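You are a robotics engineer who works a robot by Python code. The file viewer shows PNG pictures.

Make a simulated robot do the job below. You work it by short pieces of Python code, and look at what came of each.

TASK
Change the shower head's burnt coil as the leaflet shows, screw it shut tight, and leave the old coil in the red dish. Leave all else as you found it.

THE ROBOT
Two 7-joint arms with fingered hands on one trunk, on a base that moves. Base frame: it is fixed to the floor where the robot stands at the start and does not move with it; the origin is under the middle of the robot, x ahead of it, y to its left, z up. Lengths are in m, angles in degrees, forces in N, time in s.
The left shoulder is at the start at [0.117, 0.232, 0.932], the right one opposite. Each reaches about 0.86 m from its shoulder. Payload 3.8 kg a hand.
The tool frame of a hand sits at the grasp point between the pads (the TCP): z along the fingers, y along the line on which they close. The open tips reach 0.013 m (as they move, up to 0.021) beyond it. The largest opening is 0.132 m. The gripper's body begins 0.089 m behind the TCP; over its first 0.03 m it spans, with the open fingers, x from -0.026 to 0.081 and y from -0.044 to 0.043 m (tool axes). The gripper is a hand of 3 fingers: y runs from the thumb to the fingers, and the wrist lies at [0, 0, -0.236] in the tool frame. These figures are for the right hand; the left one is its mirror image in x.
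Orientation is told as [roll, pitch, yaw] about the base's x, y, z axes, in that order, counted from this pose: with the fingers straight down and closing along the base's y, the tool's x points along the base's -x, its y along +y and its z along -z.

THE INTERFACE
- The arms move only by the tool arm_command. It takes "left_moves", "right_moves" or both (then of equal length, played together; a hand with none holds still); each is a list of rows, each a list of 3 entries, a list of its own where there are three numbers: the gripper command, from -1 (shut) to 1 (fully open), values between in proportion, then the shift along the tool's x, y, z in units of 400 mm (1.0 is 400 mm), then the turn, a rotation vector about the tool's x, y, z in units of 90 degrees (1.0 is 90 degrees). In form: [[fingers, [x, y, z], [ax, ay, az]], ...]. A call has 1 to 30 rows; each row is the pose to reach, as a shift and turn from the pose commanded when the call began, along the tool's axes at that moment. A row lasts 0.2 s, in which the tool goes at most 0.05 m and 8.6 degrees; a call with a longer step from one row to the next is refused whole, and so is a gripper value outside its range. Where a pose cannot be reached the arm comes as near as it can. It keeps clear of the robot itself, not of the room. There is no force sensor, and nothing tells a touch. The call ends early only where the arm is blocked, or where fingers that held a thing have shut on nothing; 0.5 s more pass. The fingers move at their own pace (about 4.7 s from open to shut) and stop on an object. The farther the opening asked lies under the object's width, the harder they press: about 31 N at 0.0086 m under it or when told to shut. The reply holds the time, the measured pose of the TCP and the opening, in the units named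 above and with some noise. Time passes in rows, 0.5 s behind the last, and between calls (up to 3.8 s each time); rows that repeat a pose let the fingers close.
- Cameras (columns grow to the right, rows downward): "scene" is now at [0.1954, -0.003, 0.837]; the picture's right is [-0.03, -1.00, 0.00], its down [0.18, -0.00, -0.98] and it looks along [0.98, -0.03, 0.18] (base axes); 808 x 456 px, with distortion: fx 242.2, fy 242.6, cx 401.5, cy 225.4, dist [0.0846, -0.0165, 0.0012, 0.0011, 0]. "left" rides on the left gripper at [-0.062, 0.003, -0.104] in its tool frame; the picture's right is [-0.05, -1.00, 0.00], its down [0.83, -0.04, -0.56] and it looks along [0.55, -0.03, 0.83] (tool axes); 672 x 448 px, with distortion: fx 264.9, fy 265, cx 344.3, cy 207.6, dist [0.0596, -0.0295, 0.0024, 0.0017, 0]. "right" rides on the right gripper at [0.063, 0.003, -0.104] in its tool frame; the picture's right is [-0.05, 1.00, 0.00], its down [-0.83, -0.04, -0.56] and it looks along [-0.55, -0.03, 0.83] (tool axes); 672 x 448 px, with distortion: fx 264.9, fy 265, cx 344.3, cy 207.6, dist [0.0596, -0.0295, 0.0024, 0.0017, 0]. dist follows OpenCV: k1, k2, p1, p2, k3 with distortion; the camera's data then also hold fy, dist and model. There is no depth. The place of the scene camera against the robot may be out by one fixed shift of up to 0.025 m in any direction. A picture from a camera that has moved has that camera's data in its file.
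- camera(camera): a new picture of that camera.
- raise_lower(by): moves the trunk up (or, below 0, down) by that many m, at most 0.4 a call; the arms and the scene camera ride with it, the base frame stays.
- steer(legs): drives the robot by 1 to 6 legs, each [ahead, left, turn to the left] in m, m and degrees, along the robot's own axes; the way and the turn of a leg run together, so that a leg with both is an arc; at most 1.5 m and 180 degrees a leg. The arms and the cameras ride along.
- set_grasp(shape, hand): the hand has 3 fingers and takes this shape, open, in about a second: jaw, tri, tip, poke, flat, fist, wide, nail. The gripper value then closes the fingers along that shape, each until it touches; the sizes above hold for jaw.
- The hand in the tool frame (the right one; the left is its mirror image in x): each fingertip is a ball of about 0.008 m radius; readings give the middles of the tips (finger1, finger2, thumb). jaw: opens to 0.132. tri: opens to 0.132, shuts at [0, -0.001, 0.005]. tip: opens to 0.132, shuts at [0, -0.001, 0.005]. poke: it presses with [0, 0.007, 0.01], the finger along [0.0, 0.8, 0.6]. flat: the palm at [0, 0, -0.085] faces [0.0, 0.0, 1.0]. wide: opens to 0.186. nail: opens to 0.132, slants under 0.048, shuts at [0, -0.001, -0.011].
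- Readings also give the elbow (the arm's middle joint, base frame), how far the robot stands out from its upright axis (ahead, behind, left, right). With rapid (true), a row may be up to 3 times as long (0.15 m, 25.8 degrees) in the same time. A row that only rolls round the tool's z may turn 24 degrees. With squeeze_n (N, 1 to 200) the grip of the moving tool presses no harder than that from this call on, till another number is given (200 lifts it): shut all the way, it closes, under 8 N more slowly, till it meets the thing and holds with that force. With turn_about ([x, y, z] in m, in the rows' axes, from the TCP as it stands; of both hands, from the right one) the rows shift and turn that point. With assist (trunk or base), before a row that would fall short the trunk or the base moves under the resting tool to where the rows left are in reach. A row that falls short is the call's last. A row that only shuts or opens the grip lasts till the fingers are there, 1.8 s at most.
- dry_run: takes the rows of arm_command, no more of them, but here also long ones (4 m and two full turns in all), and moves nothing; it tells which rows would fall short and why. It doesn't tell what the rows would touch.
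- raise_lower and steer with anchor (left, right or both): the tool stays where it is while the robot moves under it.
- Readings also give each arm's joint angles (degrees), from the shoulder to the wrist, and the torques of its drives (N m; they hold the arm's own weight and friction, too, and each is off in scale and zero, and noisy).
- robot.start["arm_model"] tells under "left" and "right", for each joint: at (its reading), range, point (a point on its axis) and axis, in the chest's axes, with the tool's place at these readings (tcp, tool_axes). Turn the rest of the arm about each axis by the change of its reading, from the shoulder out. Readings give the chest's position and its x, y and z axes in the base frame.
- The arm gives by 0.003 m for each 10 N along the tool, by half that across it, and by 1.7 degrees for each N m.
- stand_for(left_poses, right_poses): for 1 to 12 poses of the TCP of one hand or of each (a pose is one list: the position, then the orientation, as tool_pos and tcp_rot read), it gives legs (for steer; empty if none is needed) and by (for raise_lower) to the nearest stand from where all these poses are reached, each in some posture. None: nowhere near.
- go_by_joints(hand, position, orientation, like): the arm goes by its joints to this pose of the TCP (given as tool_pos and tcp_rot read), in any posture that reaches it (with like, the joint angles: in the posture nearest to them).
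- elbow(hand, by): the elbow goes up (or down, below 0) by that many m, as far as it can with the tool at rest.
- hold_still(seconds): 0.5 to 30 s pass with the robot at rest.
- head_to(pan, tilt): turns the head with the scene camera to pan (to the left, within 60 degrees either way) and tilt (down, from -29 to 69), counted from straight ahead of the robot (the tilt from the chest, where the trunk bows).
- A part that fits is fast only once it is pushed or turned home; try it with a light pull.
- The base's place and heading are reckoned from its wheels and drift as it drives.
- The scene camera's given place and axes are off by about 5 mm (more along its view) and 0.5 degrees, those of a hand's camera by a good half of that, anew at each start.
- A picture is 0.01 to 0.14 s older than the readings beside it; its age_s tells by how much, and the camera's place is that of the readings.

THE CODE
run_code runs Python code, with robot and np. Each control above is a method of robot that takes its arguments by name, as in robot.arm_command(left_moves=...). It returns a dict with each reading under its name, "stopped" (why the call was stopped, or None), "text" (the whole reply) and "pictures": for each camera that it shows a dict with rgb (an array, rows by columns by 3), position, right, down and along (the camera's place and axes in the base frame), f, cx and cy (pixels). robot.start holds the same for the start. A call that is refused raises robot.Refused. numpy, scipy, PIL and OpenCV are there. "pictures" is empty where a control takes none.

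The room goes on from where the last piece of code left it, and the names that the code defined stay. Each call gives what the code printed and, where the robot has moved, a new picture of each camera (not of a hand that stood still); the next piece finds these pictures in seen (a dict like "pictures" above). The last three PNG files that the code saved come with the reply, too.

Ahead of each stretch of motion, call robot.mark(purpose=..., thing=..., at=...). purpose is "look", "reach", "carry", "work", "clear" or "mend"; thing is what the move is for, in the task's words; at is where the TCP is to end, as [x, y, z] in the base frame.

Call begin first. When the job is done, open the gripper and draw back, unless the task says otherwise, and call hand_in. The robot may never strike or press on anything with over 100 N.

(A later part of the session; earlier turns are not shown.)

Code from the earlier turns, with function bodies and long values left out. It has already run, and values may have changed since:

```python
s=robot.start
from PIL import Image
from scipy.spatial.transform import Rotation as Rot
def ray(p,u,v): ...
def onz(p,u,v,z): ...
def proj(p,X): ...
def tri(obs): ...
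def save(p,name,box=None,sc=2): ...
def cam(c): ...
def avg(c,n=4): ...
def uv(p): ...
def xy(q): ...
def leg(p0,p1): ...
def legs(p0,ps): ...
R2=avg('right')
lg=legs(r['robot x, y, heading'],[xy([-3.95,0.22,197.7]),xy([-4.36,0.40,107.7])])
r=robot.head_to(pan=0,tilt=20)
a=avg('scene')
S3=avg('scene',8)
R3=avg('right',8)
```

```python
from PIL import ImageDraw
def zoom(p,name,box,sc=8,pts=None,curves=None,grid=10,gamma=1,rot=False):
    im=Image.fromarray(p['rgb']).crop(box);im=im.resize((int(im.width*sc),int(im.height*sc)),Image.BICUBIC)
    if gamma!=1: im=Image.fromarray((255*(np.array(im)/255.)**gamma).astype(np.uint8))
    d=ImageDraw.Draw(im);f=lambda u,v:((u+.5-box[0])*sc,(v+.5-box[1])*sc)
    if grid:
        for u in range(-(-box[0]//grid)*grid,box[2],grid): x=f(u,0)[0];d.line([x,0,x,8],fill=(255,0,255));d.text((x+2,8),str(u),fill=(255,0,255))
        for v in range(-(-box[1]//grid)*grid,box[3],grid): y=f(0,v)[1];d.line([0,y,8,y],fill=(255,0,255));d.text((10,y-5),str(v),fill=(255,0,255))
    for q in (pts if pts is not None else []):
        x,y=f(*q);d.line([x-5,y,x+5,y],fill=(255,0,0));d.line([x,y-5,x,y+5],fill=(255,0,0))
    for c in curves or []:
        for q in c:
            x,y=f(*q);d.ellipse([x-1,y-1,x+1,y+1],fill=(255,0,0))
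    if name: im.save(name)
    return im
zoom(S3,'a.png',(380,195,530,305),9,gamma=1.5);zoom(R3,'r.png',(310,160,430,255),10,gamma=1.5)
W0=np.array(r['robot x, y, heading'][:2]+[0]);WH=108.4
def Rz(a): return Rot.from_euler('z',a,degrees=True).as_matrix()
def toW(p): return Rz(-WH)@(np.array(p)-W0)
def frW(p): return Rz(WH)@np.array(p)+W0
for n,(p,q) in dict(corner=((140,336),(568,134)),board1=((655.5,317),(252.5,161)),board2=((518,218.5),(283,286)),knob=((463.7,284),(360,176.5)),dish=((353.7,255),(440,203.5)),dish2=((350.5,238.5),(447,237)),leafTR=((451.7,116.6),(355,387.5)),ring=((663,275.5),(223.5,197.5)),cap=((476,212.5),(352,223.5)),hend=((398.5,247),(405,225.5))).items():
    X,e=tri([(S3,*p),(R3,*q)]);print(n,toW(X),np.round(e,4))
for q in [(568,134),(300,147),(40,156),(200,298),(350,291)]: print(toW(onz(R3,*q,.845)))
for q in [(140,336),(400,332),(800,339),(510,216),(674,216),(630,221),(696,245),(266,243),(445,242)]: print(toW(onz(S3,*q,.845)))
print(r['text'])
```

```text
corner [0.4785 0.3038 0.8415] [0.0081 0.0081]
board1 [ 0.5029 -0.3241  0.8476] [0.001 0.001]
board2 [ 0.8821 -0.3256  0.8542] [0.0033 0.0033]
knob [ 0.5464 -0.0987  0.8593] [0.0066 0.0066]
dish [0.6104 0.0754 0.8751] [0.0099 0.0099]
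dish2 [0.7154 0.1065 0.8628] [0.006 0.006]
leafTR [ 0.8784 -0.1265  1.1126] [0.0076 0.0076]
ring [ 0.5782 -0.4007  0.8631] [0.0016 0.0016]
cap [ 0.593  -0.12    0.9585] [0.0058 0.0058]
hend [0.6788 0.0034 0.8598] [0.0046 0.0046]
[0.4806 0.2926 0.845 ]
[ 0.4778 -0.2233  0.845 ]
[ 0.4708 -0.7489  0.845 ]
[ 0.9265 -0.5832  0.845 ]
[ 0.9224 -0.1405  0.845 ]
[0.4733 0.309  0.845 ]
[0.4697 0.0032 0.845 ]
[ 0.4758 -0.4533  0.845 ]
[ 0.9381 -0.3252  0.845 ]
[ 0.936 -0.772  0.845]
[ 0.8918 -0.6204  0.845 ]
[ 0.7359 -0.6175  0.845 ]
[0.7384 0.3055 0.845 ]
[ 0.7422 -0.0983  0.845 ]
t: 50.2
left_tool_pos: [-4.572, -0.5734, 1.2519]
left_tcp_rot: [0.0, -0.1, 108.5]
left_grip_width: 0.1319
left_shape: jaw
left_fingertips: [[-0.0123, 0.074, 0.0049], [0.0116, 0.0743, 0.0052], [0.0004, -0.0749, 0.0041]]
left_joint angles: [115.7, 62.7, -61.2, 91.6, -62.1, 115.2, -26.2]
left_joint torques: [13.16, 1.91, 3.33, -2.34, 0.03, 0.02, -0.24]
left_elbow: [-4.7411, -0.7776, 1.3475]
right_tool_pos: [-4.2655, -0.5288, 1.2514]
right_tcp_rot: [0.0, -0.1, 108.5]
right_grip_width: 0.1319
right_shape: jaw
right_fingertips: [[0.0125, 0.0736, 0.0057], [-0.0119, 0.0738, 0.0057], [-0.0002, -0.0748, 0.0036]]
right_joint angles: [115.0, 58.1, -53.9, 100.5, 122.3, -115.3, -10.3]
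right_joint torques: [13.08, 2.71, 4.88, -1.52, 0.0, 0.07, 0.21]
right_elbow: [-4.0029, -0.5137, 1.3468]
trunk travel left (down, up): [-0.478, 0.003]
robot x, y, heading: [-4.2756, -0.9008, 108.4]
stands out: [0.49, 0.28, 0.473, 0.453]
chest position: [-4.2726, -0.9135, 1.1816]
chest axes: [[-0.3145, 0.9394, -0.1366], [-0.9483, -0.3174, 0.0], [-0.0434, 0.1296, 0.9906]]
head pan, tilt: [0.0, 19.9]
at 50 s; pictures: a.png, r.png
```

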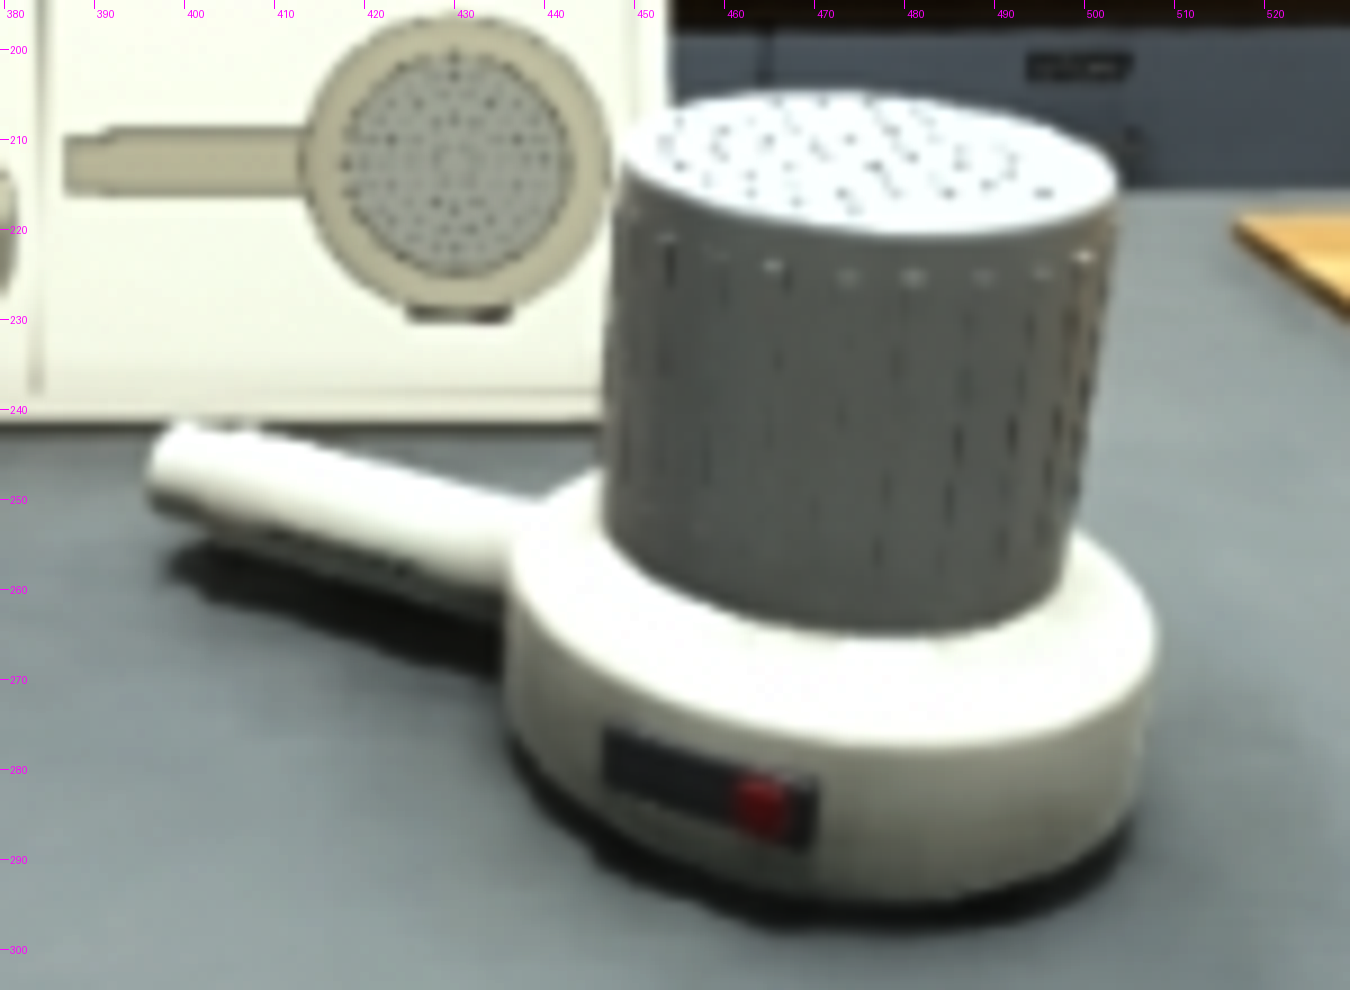

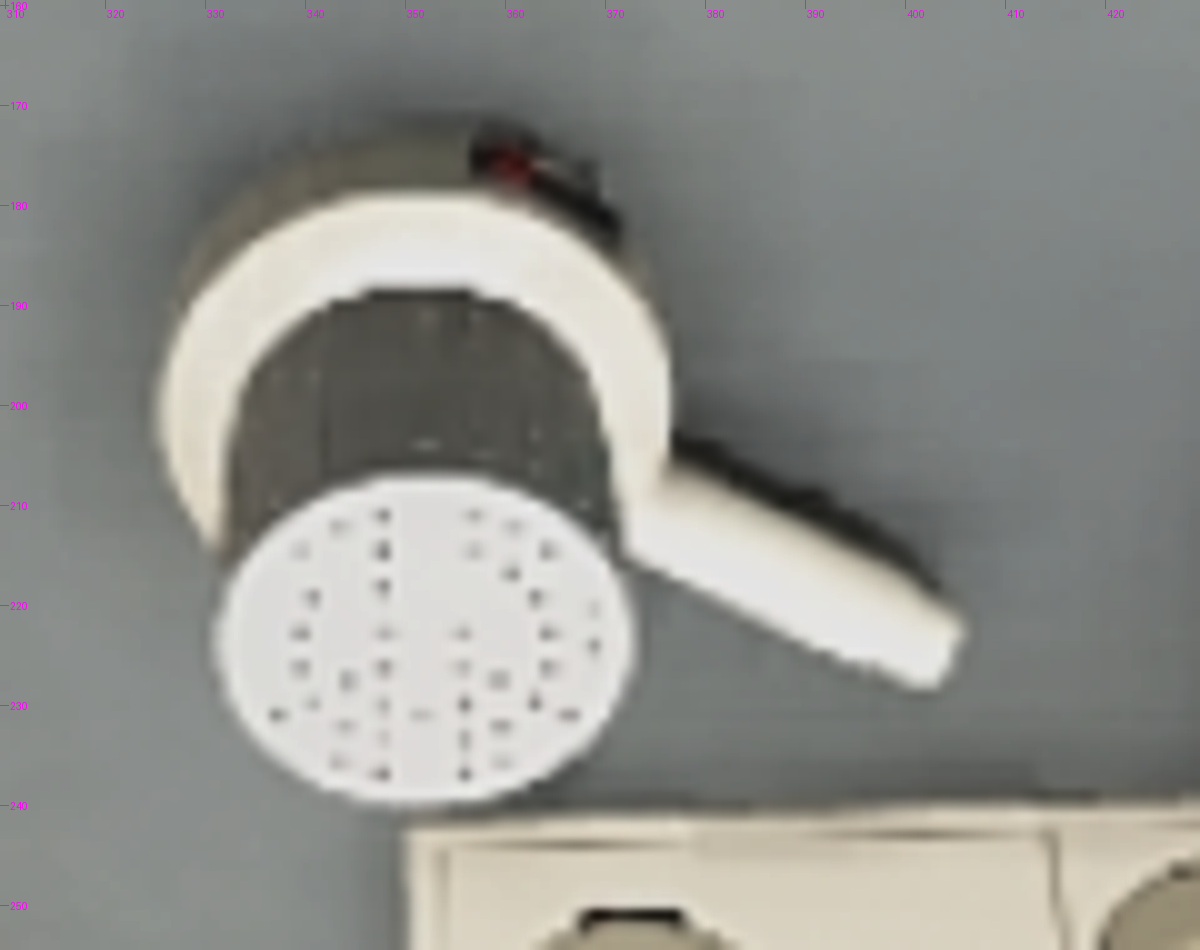

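```python
from scipy.optimize import least_squares
AM=s['arm_model']
def fk(side,q,full=False):
    m=AM[side];R=np.eye(3);t=np.zeros(3);pts=[];axs=[]
    for i in range(7):
        p=np.array(m['point'][i]);ax=np.array(m['axis'][i]);ax=ax/np.linalg.norm(ax)
        pts.append(R@p+t);axs.append(R@ax)
        Ri=Rot.from_rotvec(ax*np.radians(q[i]-m['at'][i])).as_matrix()
        t=t+R@(p-Ri@p);R=R@Ri
    o=(R@np.array(m['tcp'])+t,R@np.array(m['tool_axes']).T)
    return o+(np.array(pts),np.array(axs)) if full else o
R0=np.diag([-1.,1,-1])
def rpy2R(e): return Rot.from_euler('xyz',e,degrees=True).as_matrix()@R0
def R2rpy(R): return Rot.from_matrix(R@R0.T).as_euler('xyz',degrees=True)
def chest(r): return np.array(r['chest position']),np.array(r['chest axes']).T
cp,cR=chest(r)
for sd in('left','right'):
    p,R,pts,axs=fk(sd,r[sd+'_joint angles'],True)
    print(sd,cR@p+cp-r[sd+'_tool_pos'],R2rpy(cR@R),r[sd+'_tcp_rot'])
    print(np.array([toW(cR@x+cp) for x in pts]));print(np.linalg.norm(pts[3]-pts[1]),np.linalg.norm(pts[5]-pts[3]))
CPl=toW(cp);CRl=Rz(-WH)@cR
def ik(side,p,R,q0,w=1e-4):
    rg=np.array(AM[side]['range']);pc=CRl.T@(p-CPl);Rc=CRl.T@R;q0=np.clip(q0,rg[:,0]+.5,rg[:,1]-.5)
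    def f(q):
        a,b=fk(side,q);return np.r_[a-pc,0.2*Rot.from_matrix(b@Rc.T).as_rotvec(),w*np.radians(q-q0)]
    o=least_squares(f,q0,bounds=(rg[:,0],rg[:,1]),x_scale=57.)
    pts=fk(side,o.x,True)[2]
    return o.x.round(0),round(float(np.linalg.norm(o.fun[:6])),4),(CRl@pts[3]+CPl).round(2)
def tool(yaw,tilt=0,az=0):
    # vertical tool with yaw, then leaned so that the wrist lies toward azimuth az
    ax=np.array([-np.sin(np.radians(az)),np.cos(np.radians(az)),0])
    return Rot.from_rotvec(ax*np.radians(tilt)).as_matrix()@Rz(yaw)@R0
qL=np.array(r['left_joint angles']);qR=np.array(r['right_joint angles'])
for st in [(0.22,-0.25,0),(0.25,-0.28,0),(0.27,-0.30,0),(0.25,-0.32,10),(0.25,-0.36,15)]:
    print(st);T=lambda p:Rz(-st[2])@(np.array(p)-[st[0],st[1],0]);TR=lambda R:Rz(-st[2])@R
    print(' head at',T([.595,-.125,0]))
    print(' L handle',ik('left',T([.643,-.052,.865]),TR(tool(57,28,57)),qL))
    print(' L dish',ik('left',T([.64,.13,.89]),TR(tool(90)),qL))
    print(' R cap',ik('right',T([.595,-.125,.93]),TR(tool(0)),qR))
    print(' R cap hi',ik('right',T([.595,-.125,1.05]),TR(tool(0)),qR))
    print(' R coil',ik('right',T([.87,-.61,.895]),TR(tool(0)),qR))
```

```text
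left [-0.0004 -0.0001  0.0007] [ -0.1124  -0.009  108.4552] [0.0, -0.1, 108.5]
[[0.0065 0.1751 1.1789]
 [0.0284 0.2355 1.204 ]
 [0.0954 0.2929 1.2437]
 [0.2643 0.4032 1.3493]
 [0.3232 0.3429 1.4025]
 [0.4042 0.1788 1.489 ]
 [0.4042 0.1787 1.434 ]]
0.3237831033305447 0.2991239128080261
right [-0.0007  0.0009  0.0011] [ -0.1544  -0.1365 108.4483] [0.0, -0.1, 108.5]
[[ 0.0071 -0.1727  1.1789]
 [ 0.0294 -0.2331  1.2038]
 [ 0.1017 -0.2844  1.2425]
 [ 0.2792 -0.38    1.3479]
 [ 0.3179 -0.3062  1.4028]
 [ 0.3503 -0.126   1.4888]
 [ 0.3504 -0.1261  1.4338]]
0.3237330154874058 0.29905194431485016
(0.22, -0.25, 0)
 head at [0.375 0.125 0.   ]
 L handle (array([ 73.,  64., -76.,  92., -65.,  71.,   2.]), 0.0, array([0.26, 0.47, 1.16]))
 L dish (array([ 76.,  85., -81., 106., -87.,  70.,  37.]), 0.0, array([0.18, 0.52, 1.22]))
 R cap (array([ 99.,  14., -78.,  84.,  90., -85.,   0.]), 0.0, array([ 0.35, -0.17,  1.19]))
 R cap hi (array([110.,  17., -71.,  83., 101., -93.,  -1.]), 0.0, array([ 0.34, -0.17,  1.27]))
 R coil (array([ 88.,  34., -89.,  11., 107., -81., -96.]), 0.0082, array([ 0.35, -0.3 ,  1.16]))
(0.25, -0.28, 0)
 head at [0.345 0.155 0.   ]
 L handle (array([ 71.,  71., -78.,  99., -64.,  68.,  -0.]), 0.0, array([0.23, 0.49, 1.17]))
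 L dish (array([ 75.,  92., -84., 110., -86.,  67.,  34.]), 0.0, array([0.14, 0.54, 1.24]))
 R cap (array([101.,   9., -78.,  84.,  90., -84.,   5.]), 0.0, array([ 0.34, -0.14,  1.19]))
 R cap hi (array([112.,  13., -71.,  82., 102., -92.,   3.]), 0.0, array([ 0.33, -0.14,  1.27]))
 R coil (array([ 84.,  46., -76.,  41.,  94., -82., -77.]), 0.0, array([ 0.33, -0.37,  1.17]))
(0.27, -0.3, 0)
 head at [0.325 0.175 0.   ]
 L handle (array([ 70.,  76., -79., 103., -64.,  67.,  -2.]), 0.0, array([0.21, 0.51, 1.18]))
 L dish (array([ 76.,  97., -87., 112., -86.,  65.,  31.]), 0.0, array([0.12, 0.54, 1.25]))
 R cap (array([102.,   5., -79.,  82.,  91., -84.,   7.]), 0.0, array([ 0.33, -0.12,  1.2 ]))
 R cap hi (array([114.,   9., -71.,  81., 102., -91.,   6.]), 0.0, array([ 0.33, -0.12,  1.27]))
 R coil (array([ 83.,  50., -76.,  55.,  93., -82., -69.]), 0.0, array([ 0.31, -0.39,  1.17]))
(0.25, -0.32, 10)
 head at [0.3736 0.1321 0.    ]
 L handle (array([ 74.,  59., -75.,  85., -66.,  78.,  -8.]), 0.0, array([0.27, 0.45, 1.15]))
 L dish (array([ 76.,  79., -80.,  96., -86.,  73.,  23.]), 0.0, array([0.21, 0.51, 1.21]))
 R cap (array([ 99.,  12., -78.,  83.,  90., -85.,  10.]), 0.0, array([ 0.35, -0.16,  1.19]))
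 R cap hi (array([111.,  16., -72.,  81., 101., -92.,   9.]), 0.0, array([ 0.34, -0.16,  1.27]))
 R coil (array([ 78.,  63., -74.,  64.,  93., -80., -63.]), 0.0, array([ 0.27, -0.45,  1.18]))
(0.25, -0.36, 15)
 head at [0.3941 0.1377 0.    ]
 L handle (array([ 75.,  54., -75.,  75., -66.,  83., -16.]), 0.0, array([0.29, 0.42, 1.14]))
 L dish (array([ 78.,  72., -79.,  85., -86.,  75.,  14.]), 0.0, array([0.24, 0.49, 1.2 ]))
 R cap (array([100.,  11., -78.,  77.,  91., -84.,  11.]), 0.0, array([ 0.34, -0.16,  1.19]))
 R cap hi (array([111.,  15., -72.,  75., 101., -93.,  10.]), 0.0, array([ 0.34, -0.16,  1.27]))
 R coil (array([ 76.,  69., -74.,  73.,  94., -79., -55.]), 0.0, array([ 0.25, -0.47,  1.19]))
at 50 s; pictures: none, as the robot has not moved
```

```python
robot.mark(purpose='reach',thing='the shower head',at=list(frW([.6,-.4,1.25])))
r=robot.steer(legs=[leg([0,0,0],[0.245,-0.31,7])]);print(r['stopped'],toW(r['robot x, y, heading'][:2]+[0]),r['robot x, y, heading'][2]-WH)
r=robot.head_to(pan=12,tilt=30);print(r['head pan, tilt'])
S4=avg('scene',6);R4=avg('right',6);L4=avg('left',6)
save(S4,'a.png');save(R4,'r.png');save(L4,'l.png')
for p in(S4,R4,L4):print(toW(p['position']))
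```

```text
stopped in leg 1: the robot was blocked (the scanner: something stands in the base's way); the commanded pose is now the measured one [ 0.1981 -0.2496  0.    ] 5.5
[12.1, 30.0]
[ 0.4159 -0.2055  1.05  ]
[ 0.4947 -0.3469  1.3566]
[ 0.6449 -0.0266  1.356 ]
at 59 s; pictures: scene, right, left, a.png, r.png, l.png
```

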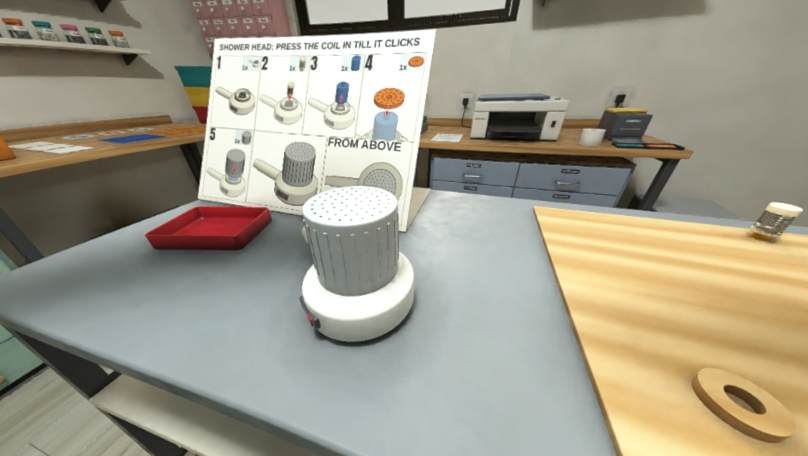

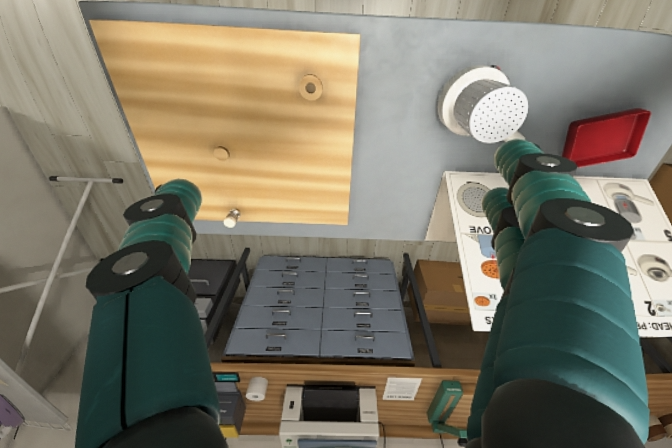

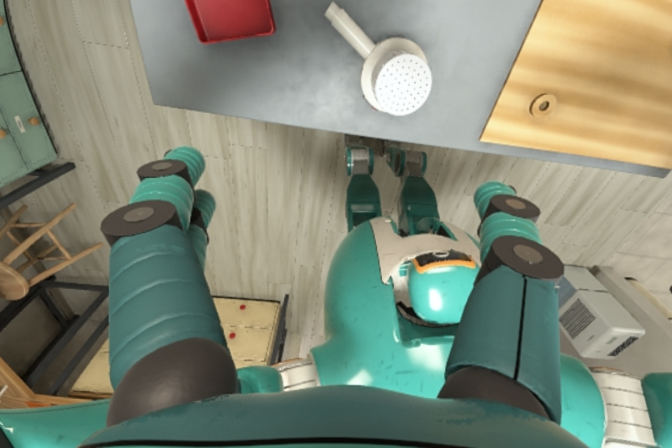

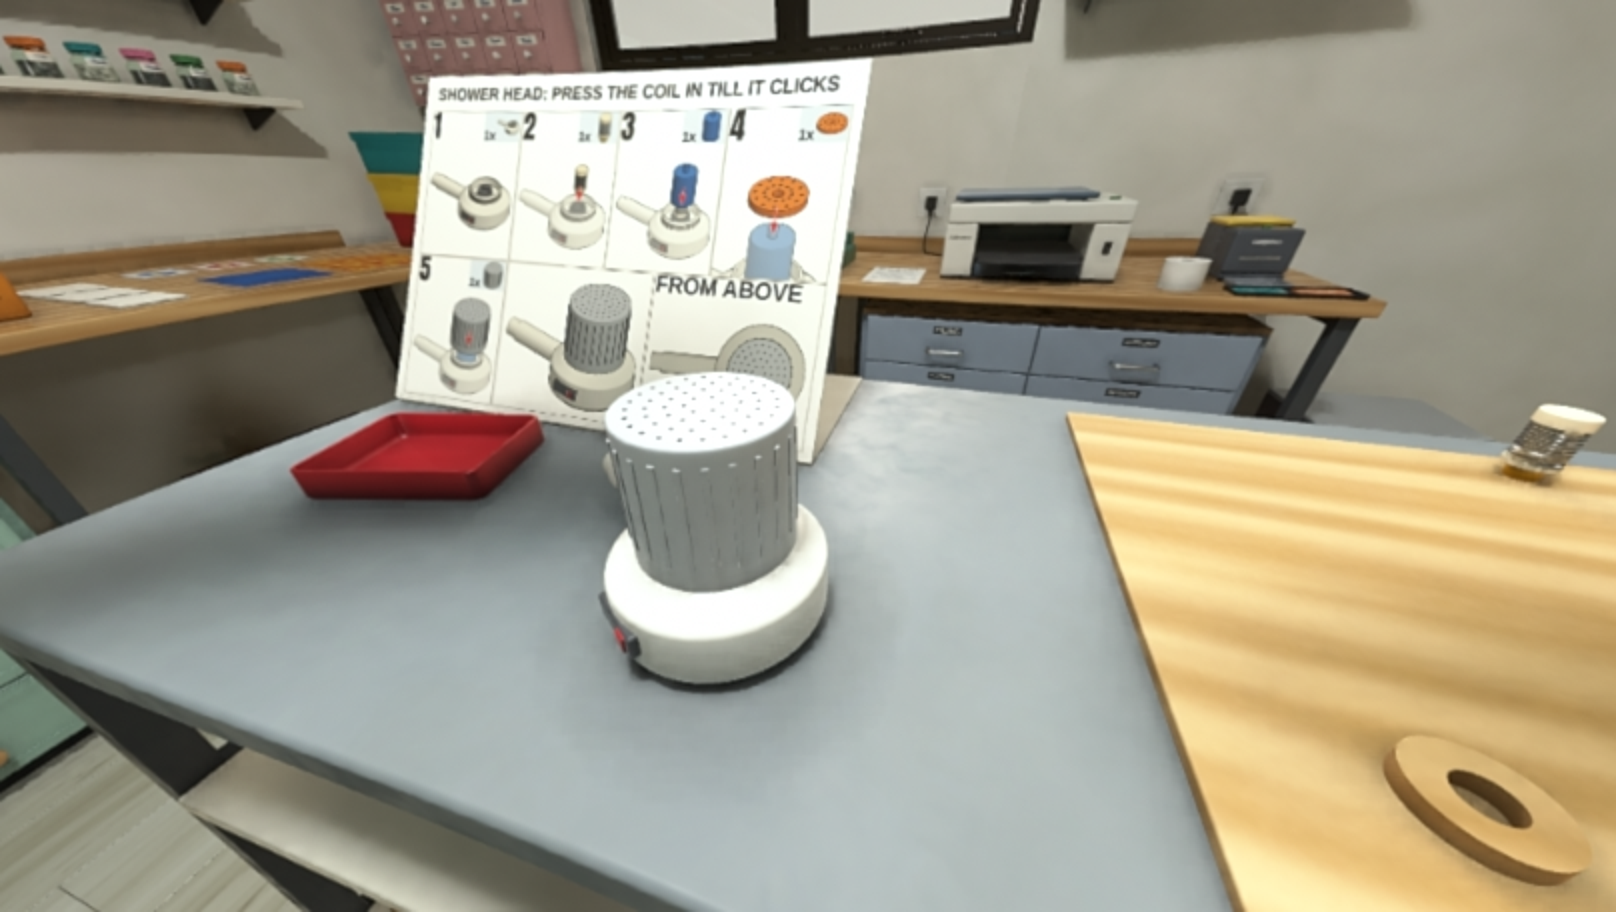

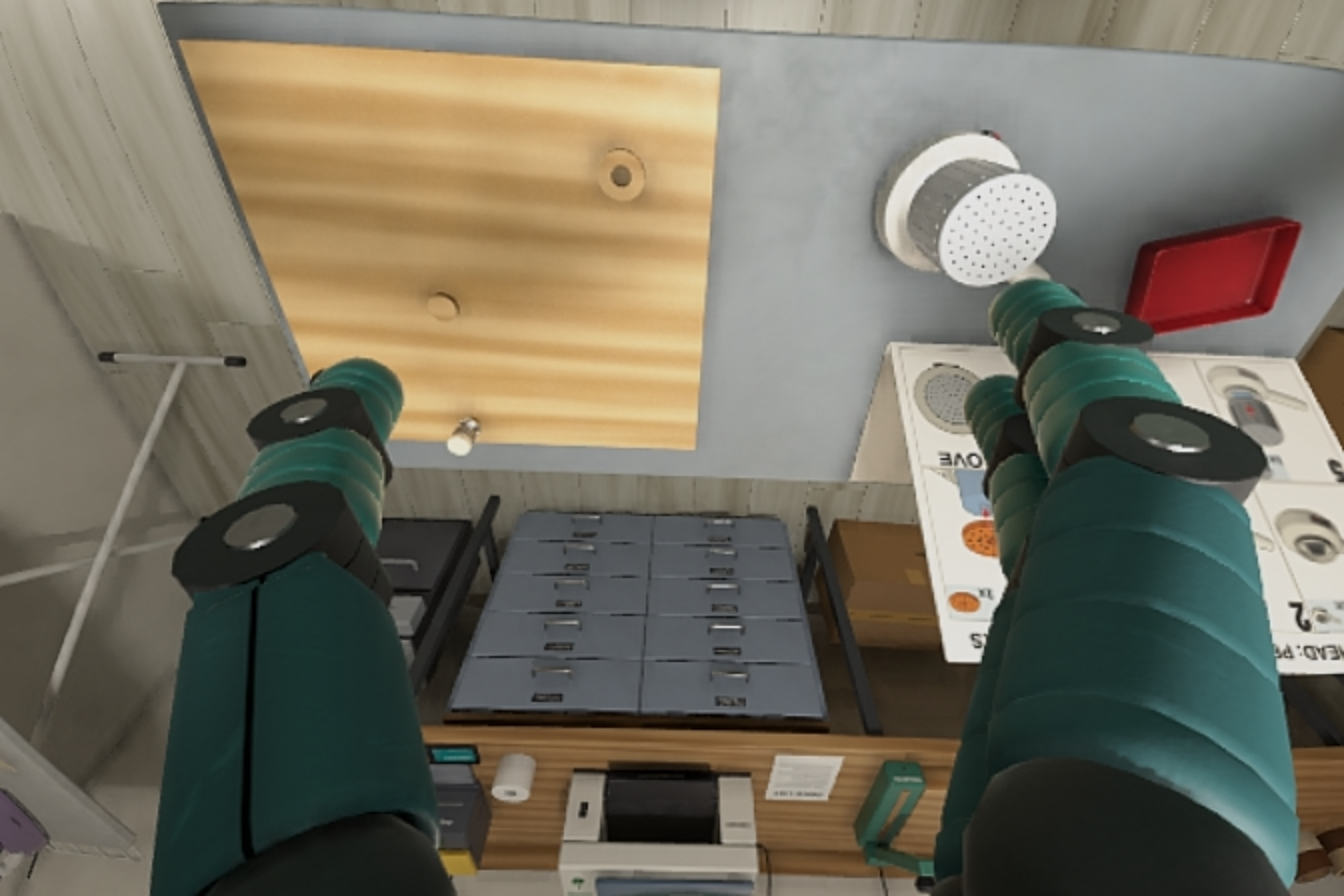

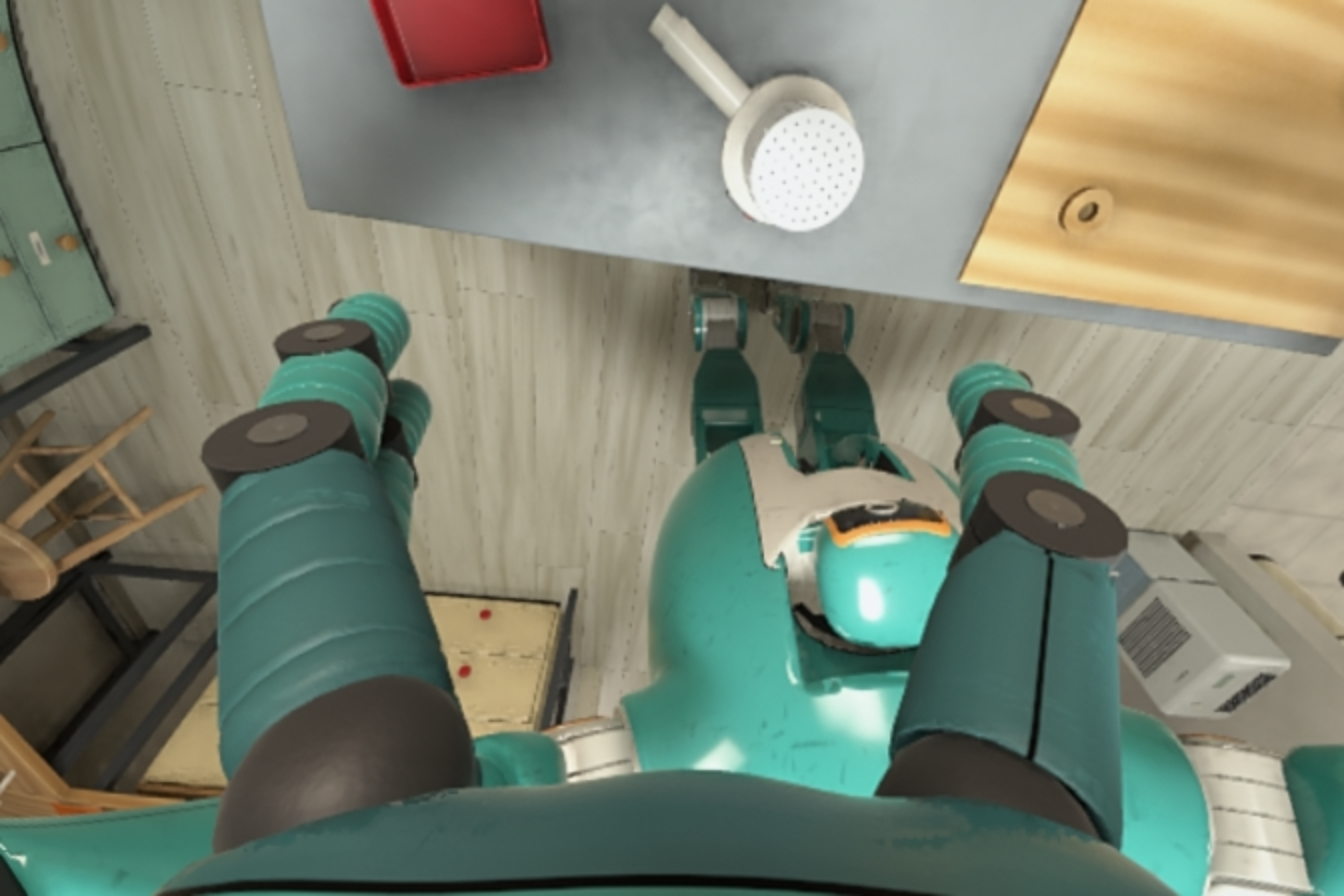

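```python
W0=np.array(r['robot x, y, heading'][:2]+[0]);WH=r['robot x, y, heading'][2]
def picW(p):
    q=dict(p);q['position']=toW(p['position'])
    for k in('right','down','along'):q[k]=Rz(-WH)@np.array(p[k])
    return q
S4w,R4w,L4w,S3w,R3w=map(picW,(S4,R4,L4,S3,R3))
cp,cR=chest(r);CPl=toW(cp);CRl=Rz(-WH)@cR
def sheet(items,name,cols=4):
    ims=[zoom(p,None,(int(u)-h,int(v)-h,int(u)+h,int(v)+h),180/h,grid=5 if h<=15 else 10,pts=[(u,v)]) for p,u,v,h in items]
    im=Image.new('RGB',(364*cols,364*(-(-len(ims)//cols))))
    for i,m in enumerate(ims): im.paste(m,(364*(i%cols),364*(i//cols)))
    im.save(name)
F=dict(b1={'R':(359.5,34),'L':(480,140)},b2={'R':(347.5,224),'S':(533,206)},ring={'R':(310.5,87.3),'L':(544,105.5),'S':(744,399)},cap={'R':(498.5,114),'L':(403,84),'S':(350,205.5)},
 coil={'R':(229,222),'S':(784.5,206)},tc={'R':(80,1),'L':(669,169.5)})
PC={'R':R4w,'L':L4w,'S':S4w}
sheet([(PC[c],*q,15) for n,o in F.items() if n!='cap' for c,q in o.items()],'a.png')
for n,o in F.items(): X,e=tri([(PC[c],*q) for c,q in o.items()]);print(n,X,np.round(e,4))
for n in('cap','ring'): X,e=tri([(PC[c],*q) for c,q in F[n].items() if c!='S']);print(n,X,np.round(e,4))
zoom(S4,'b.png',(735,190,808,255),14);zoom(S4,'c.png',(200,45,435,150),6.5,grid=0)
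```

```text
b1 [ 0.296  -0.1018  0.8369] [0.0009 0.0009]
b2 [ 0.6777 -0.1338  0.8491] [0.0057 0.0057]
ring [ 0.3682 -0.1873  0.8521] [0.0022 0.0032 0.0018]
cap [0.404  0.0982 0.9557] [0.0062 0.0053 0.0103]
coil [ 0.6171 -0.3866  0.9025] [0.0034 0.0034]
tc [ 0.2301 -0.568   0.7941] [0.0058 0.0058]
cap [0.4055 0.0936 0.9502] [0.0012 0.0012]
ring [ 0.3676 -0.1893  0.8462] [0.002 0.002]
at 59 s; pictures: a.png, b.png, c.png
```

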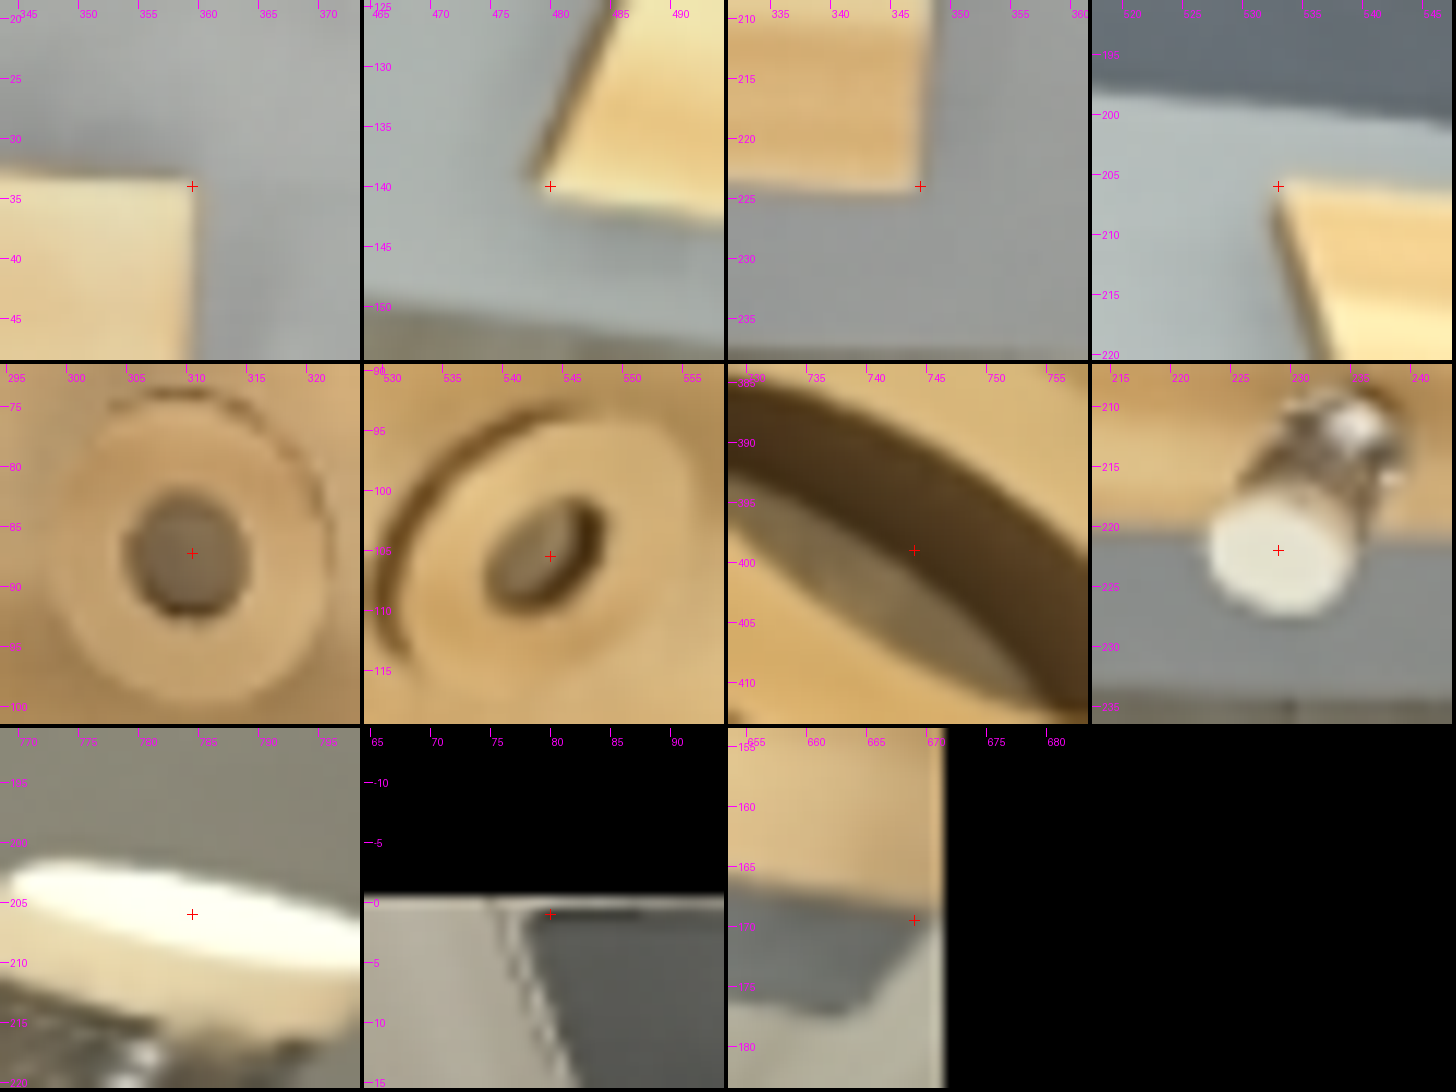

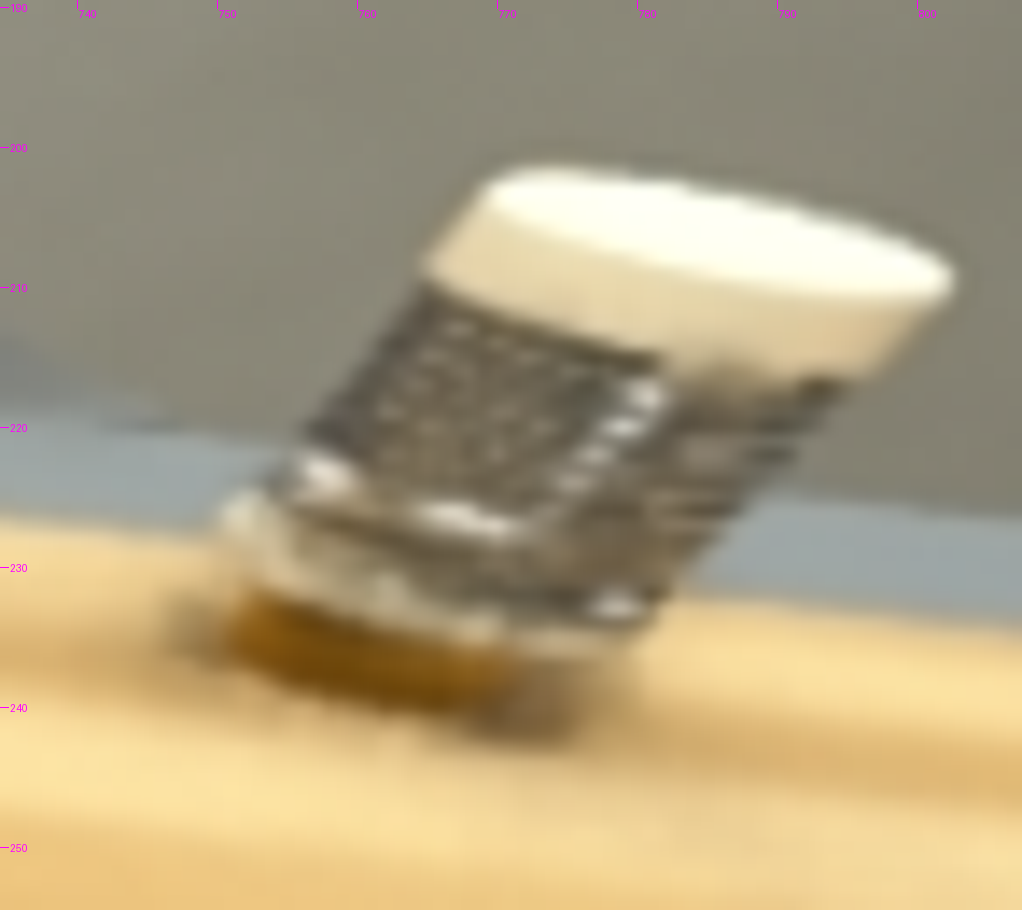

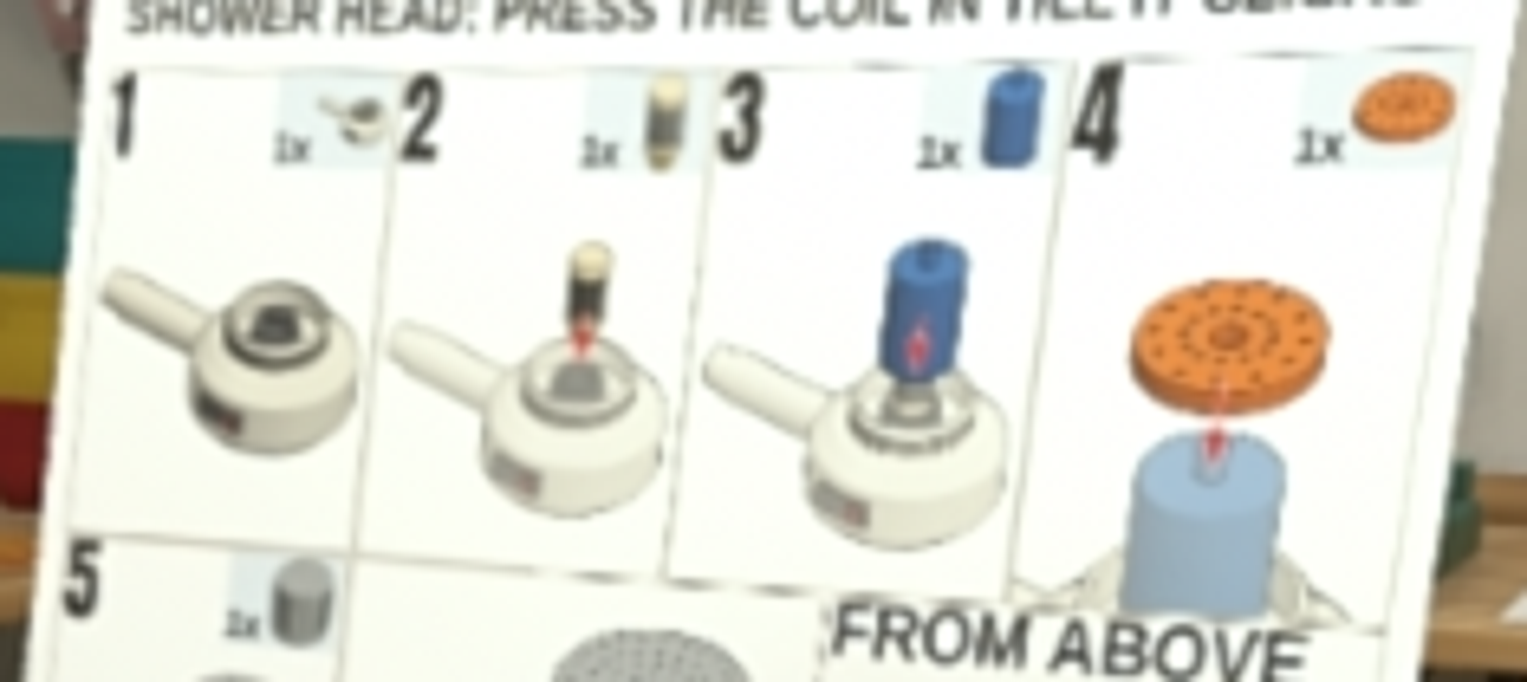

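```python
from scipy.spatial.transform import Slerp
def meas(r,sd): return toW(r[sd+'_tool_pos']),Rz(-WH)@rpy2R(r[sd+'_tcp_rot'])
def G(w): return float(np.clip(2*w/0.132-1,-1,1))
rr=[robot.camera(camera='scene') for i in range(4)]
print(rr[0].keys())
for x in rr: print(x.get('right_tool_pos'),x.get('right_tcp_rot'),x.get('t'),x.get('right_joint torques'))
for i in range(3): p=cam('right');print(p['position'],p['along'])
CMD={sd:list(meas(r,sd))+[1.0] for sd in('left','right')}
def torows(sd,poses):
    p0,Rc,_=CMD[sd]
    return [[float(g),[float(v) for v in Rc.T@(p-p0)/0.4],[float(v) for v in Rot.from_matrix(Rc.T@R).as_rotvec()/(np.pi/2)]] for p,R,g in poses]
def path(sd,p1,R1=None,g1=None,n=10,via=None,ease=True):
    p0,Ra,g0=CMD[sd];R1=Ra if R1 is None else R1;g1=g0 if g1 is None else g1
    C=[np.array(p0)]+[np.array(v,float) for v in(via or [])]+[np.array(p1,float)];rv=Rot.from_matrix(Ra.T@R1).as_rotvec();out=[]
    for i in range(1,n+1):
        t=i/n
        if ease: t=0.5*t+0.5*(3*t*t-2*t**3)
        c=C
        while len(c)>1: c=[(1-t)*c[k]+t*c[k+1] for k in range(len(c)-1)]
        out.append((c[0],Ra@Rot.from_rotvec(rv*t).as_matrix(),g0+(g1-g0)*min(1,1.5*i/n)))
    return out
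def status(r,sides=('left','right')):
    for sd in sides:
        p,R=meas(r,sd);print(sd,p,R2rpy(R).round(1),'err mm',((p-CMD[sd][0])*1e3).round(1),'deg',np.degrees(Rot.from_matrix(R@CMD[sd][1].T).as_rotvec()).round(1),'w',r[sd+'_grip_width'],'\n   tips',r[sd+'_fingertips'],'\n   q',r[sd+'_joint angles'],'tau',r[sd+'_joint torques'])
    print('t',r['t'],'stopped',r['stopped'],'chest',toW(r['chest position']))
def go(left=None,right=None,quiet=False,**kw):
    global r
    a={}
    if left: a['left_moves']=torows('left',left)
    if right: a['right_moves']=torows('right',right)
    r=robot.arm_command(**a,**kw)
    for sd,ps in(('left',left),('right',right)):
        if ps: CMD[sd]=[np.array(ps[-1][0]),ps[-1][1],ps[-1][2]]
    if r['stopped']: print('!!!',r['text'])
    if not quiet: status(r)
    return r
zoom(L4,'l.png',(310,0,445,125),9,gamma=1.6)
for q in[(329,8),(370,51)]:print(onz(L4w,*q,.857))
d=robot.dry_run(right_moves=torows('right',[(np.array([.617,-.39,.95]),tool(0),1),(np.array([.617,-.39,.885]),tool(0),1)]));print(d['text'])
```

```text
dict_keys(['stopped', 'text', 'taken', 'pictures'])
None None None None
None None None None
None None None None
None None None None
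[-4.1026 -0.3219  1.3566] [-0.1978  0.5213 -0.8301]
[-4.1026 -0.3219  1.3566] [-0.1978  0.5213 -0.8301]
[-4.1026 -0.3219  1.3566] [-0.1978  0.5213 -0.8301]
[0.4891 0.2017 0.857 ]
[0.4381 0.1348 0.857 ]
every row is in reach
right fingertips at the last pose, as now bent (base frame): [[-4.057, 0.048, 0.881], [-4.067, 0.07, 0.881], [-3.926, 0.12, 0.881]]
at 59 s; pictures: scene, l.png
```

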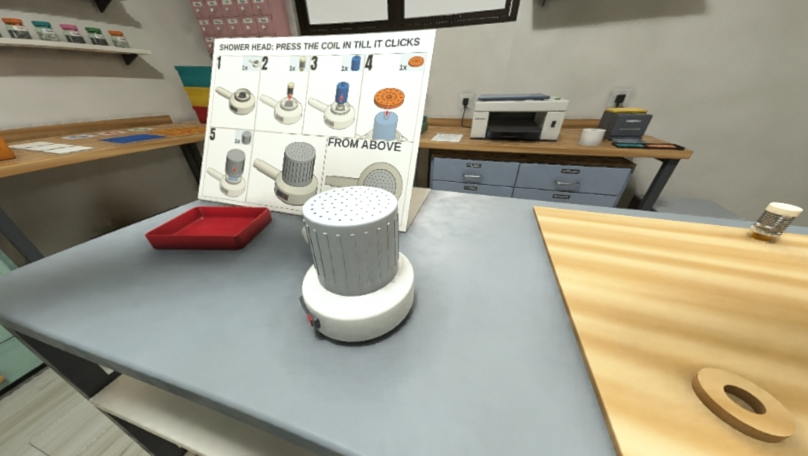

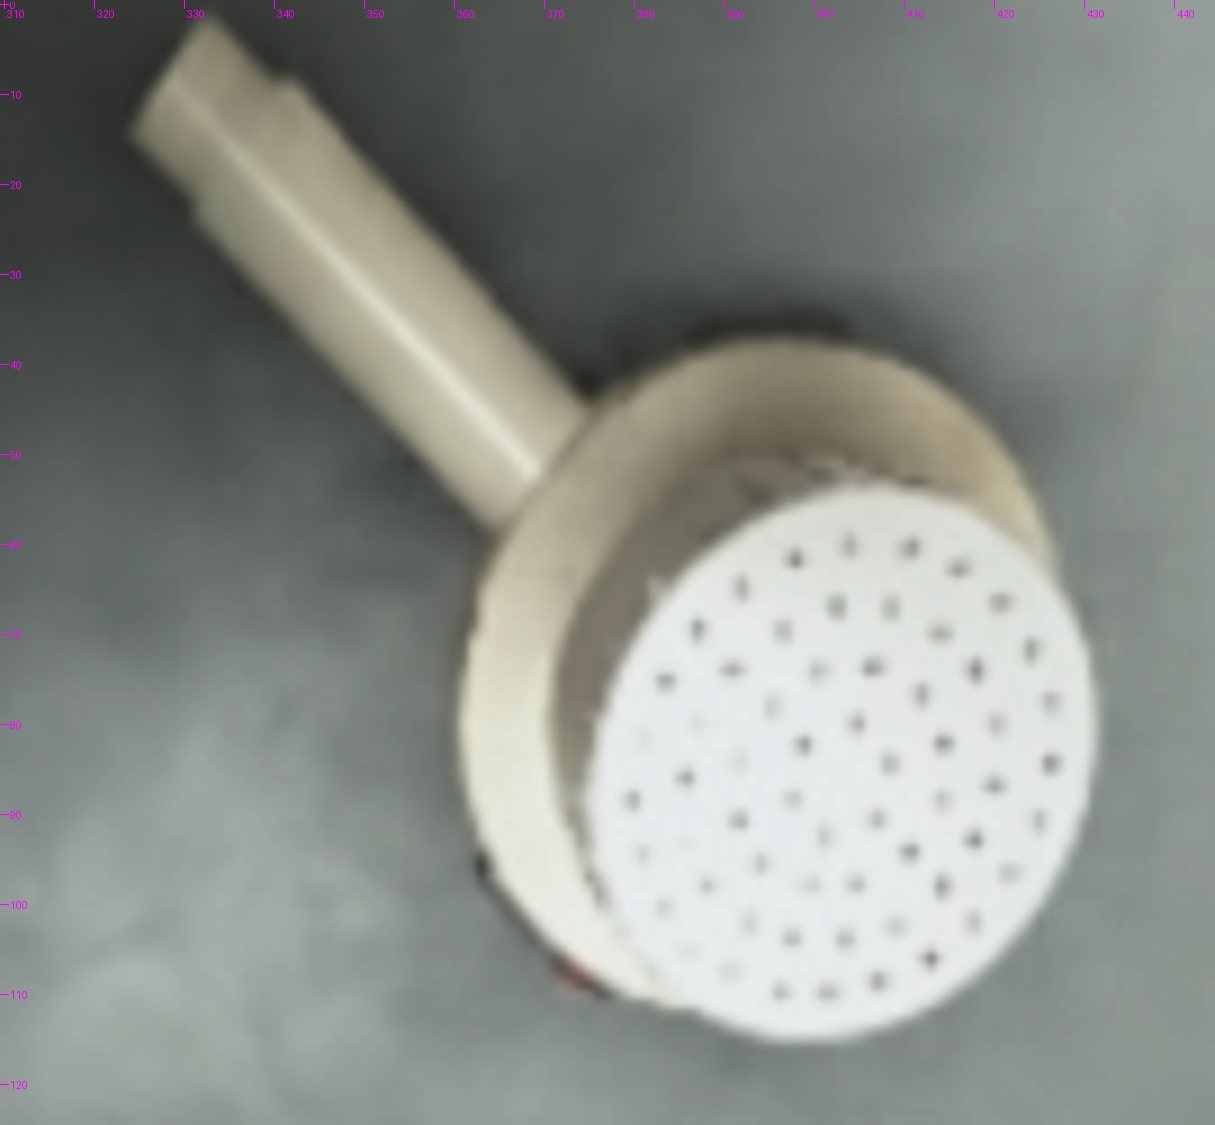

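```python
AX=np.array([.4058,.0936]);HA=52.7
hd=np.array([np.cos(np.radians(HA)),np.sin(np.radians(HA))])
pl=path('left',np.r_[AX+hd*.10,.93],tool(HA,28,HA),G(.06),n=24,via=[[.43,.20,1.05]])
pr=path('right',np.r_[AX,1.02],tool(-150),G(.108),n=24,via=[[.42,-.08,1.14],[.41,.06,1.08]])
d=robot.dry_run(left_moves=torows('left',pl),right_moves=torows('right',pr));print(d['text'])
if d['text'].startswith('every'):
    robot.mark(purpose='reach',thing="the shower head's handle and cap",at=list(frW(np.r_[AX,.93])))
    go(pl,pr)
    S5,R5,L5=[picW(avg(c,4)) for c in('scene','right','left')];r5=r
```

```text
every row is in reach
left fingertips at the last pose, as now bent (base frame): [[-4.473, -0.349, 0.92], [-4.453, -0.353, 0.932], [-4.429, -0.206, 0.927]]
right fingertips at the last pose, as now bent (base frame): [[-4.317, -0.233, 1.016], [-4.297, -0.247, 1.016], [-4.395, -0.361, 1.017]]
left [0.466  0.1731 0.9291] [ 0.1 27.8 52.7] err mm [-0.4 -0.1 -0.9] deg [ 0.2 -0.1 -0. ] w 0.0597 
   tips [[-0.0126, 0.038, 0.0053], [0.0123, 0.0383, 0.0052], [0.0002, -0.039, 0.004]] 
   q [86.0, 59.0, -82.2, 81.5, -57.0, 77.8, -3.6] tau [15.38, 5.18, 4.14, -0.77, 0.33, -0.05, -0.24]
right [0.4066 0.0914 1.0207] [   0.2    0.  -150.2] err mm [ 0.8 -2.2  0.7] deg [-0.2 -0.1 -0.2] w 0.1079 
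   tips [[0.0121, 0.0616, 0.0064], [-0.0121, 0.0615, 0.0058], [-0.0003, -0.0631, 0.0041]] 
   q [123.3, 22.2, -97.0, 82.5, 119.6, -72.6, 137.7] tau [16.31, 6.62, 5.4, -1.74, -0.01, 0.12, 0.24]
t 63.9 stopped None chest [-0.014  -0.0017  1.1802]
at 64 s; pictures: scene, right, left
```

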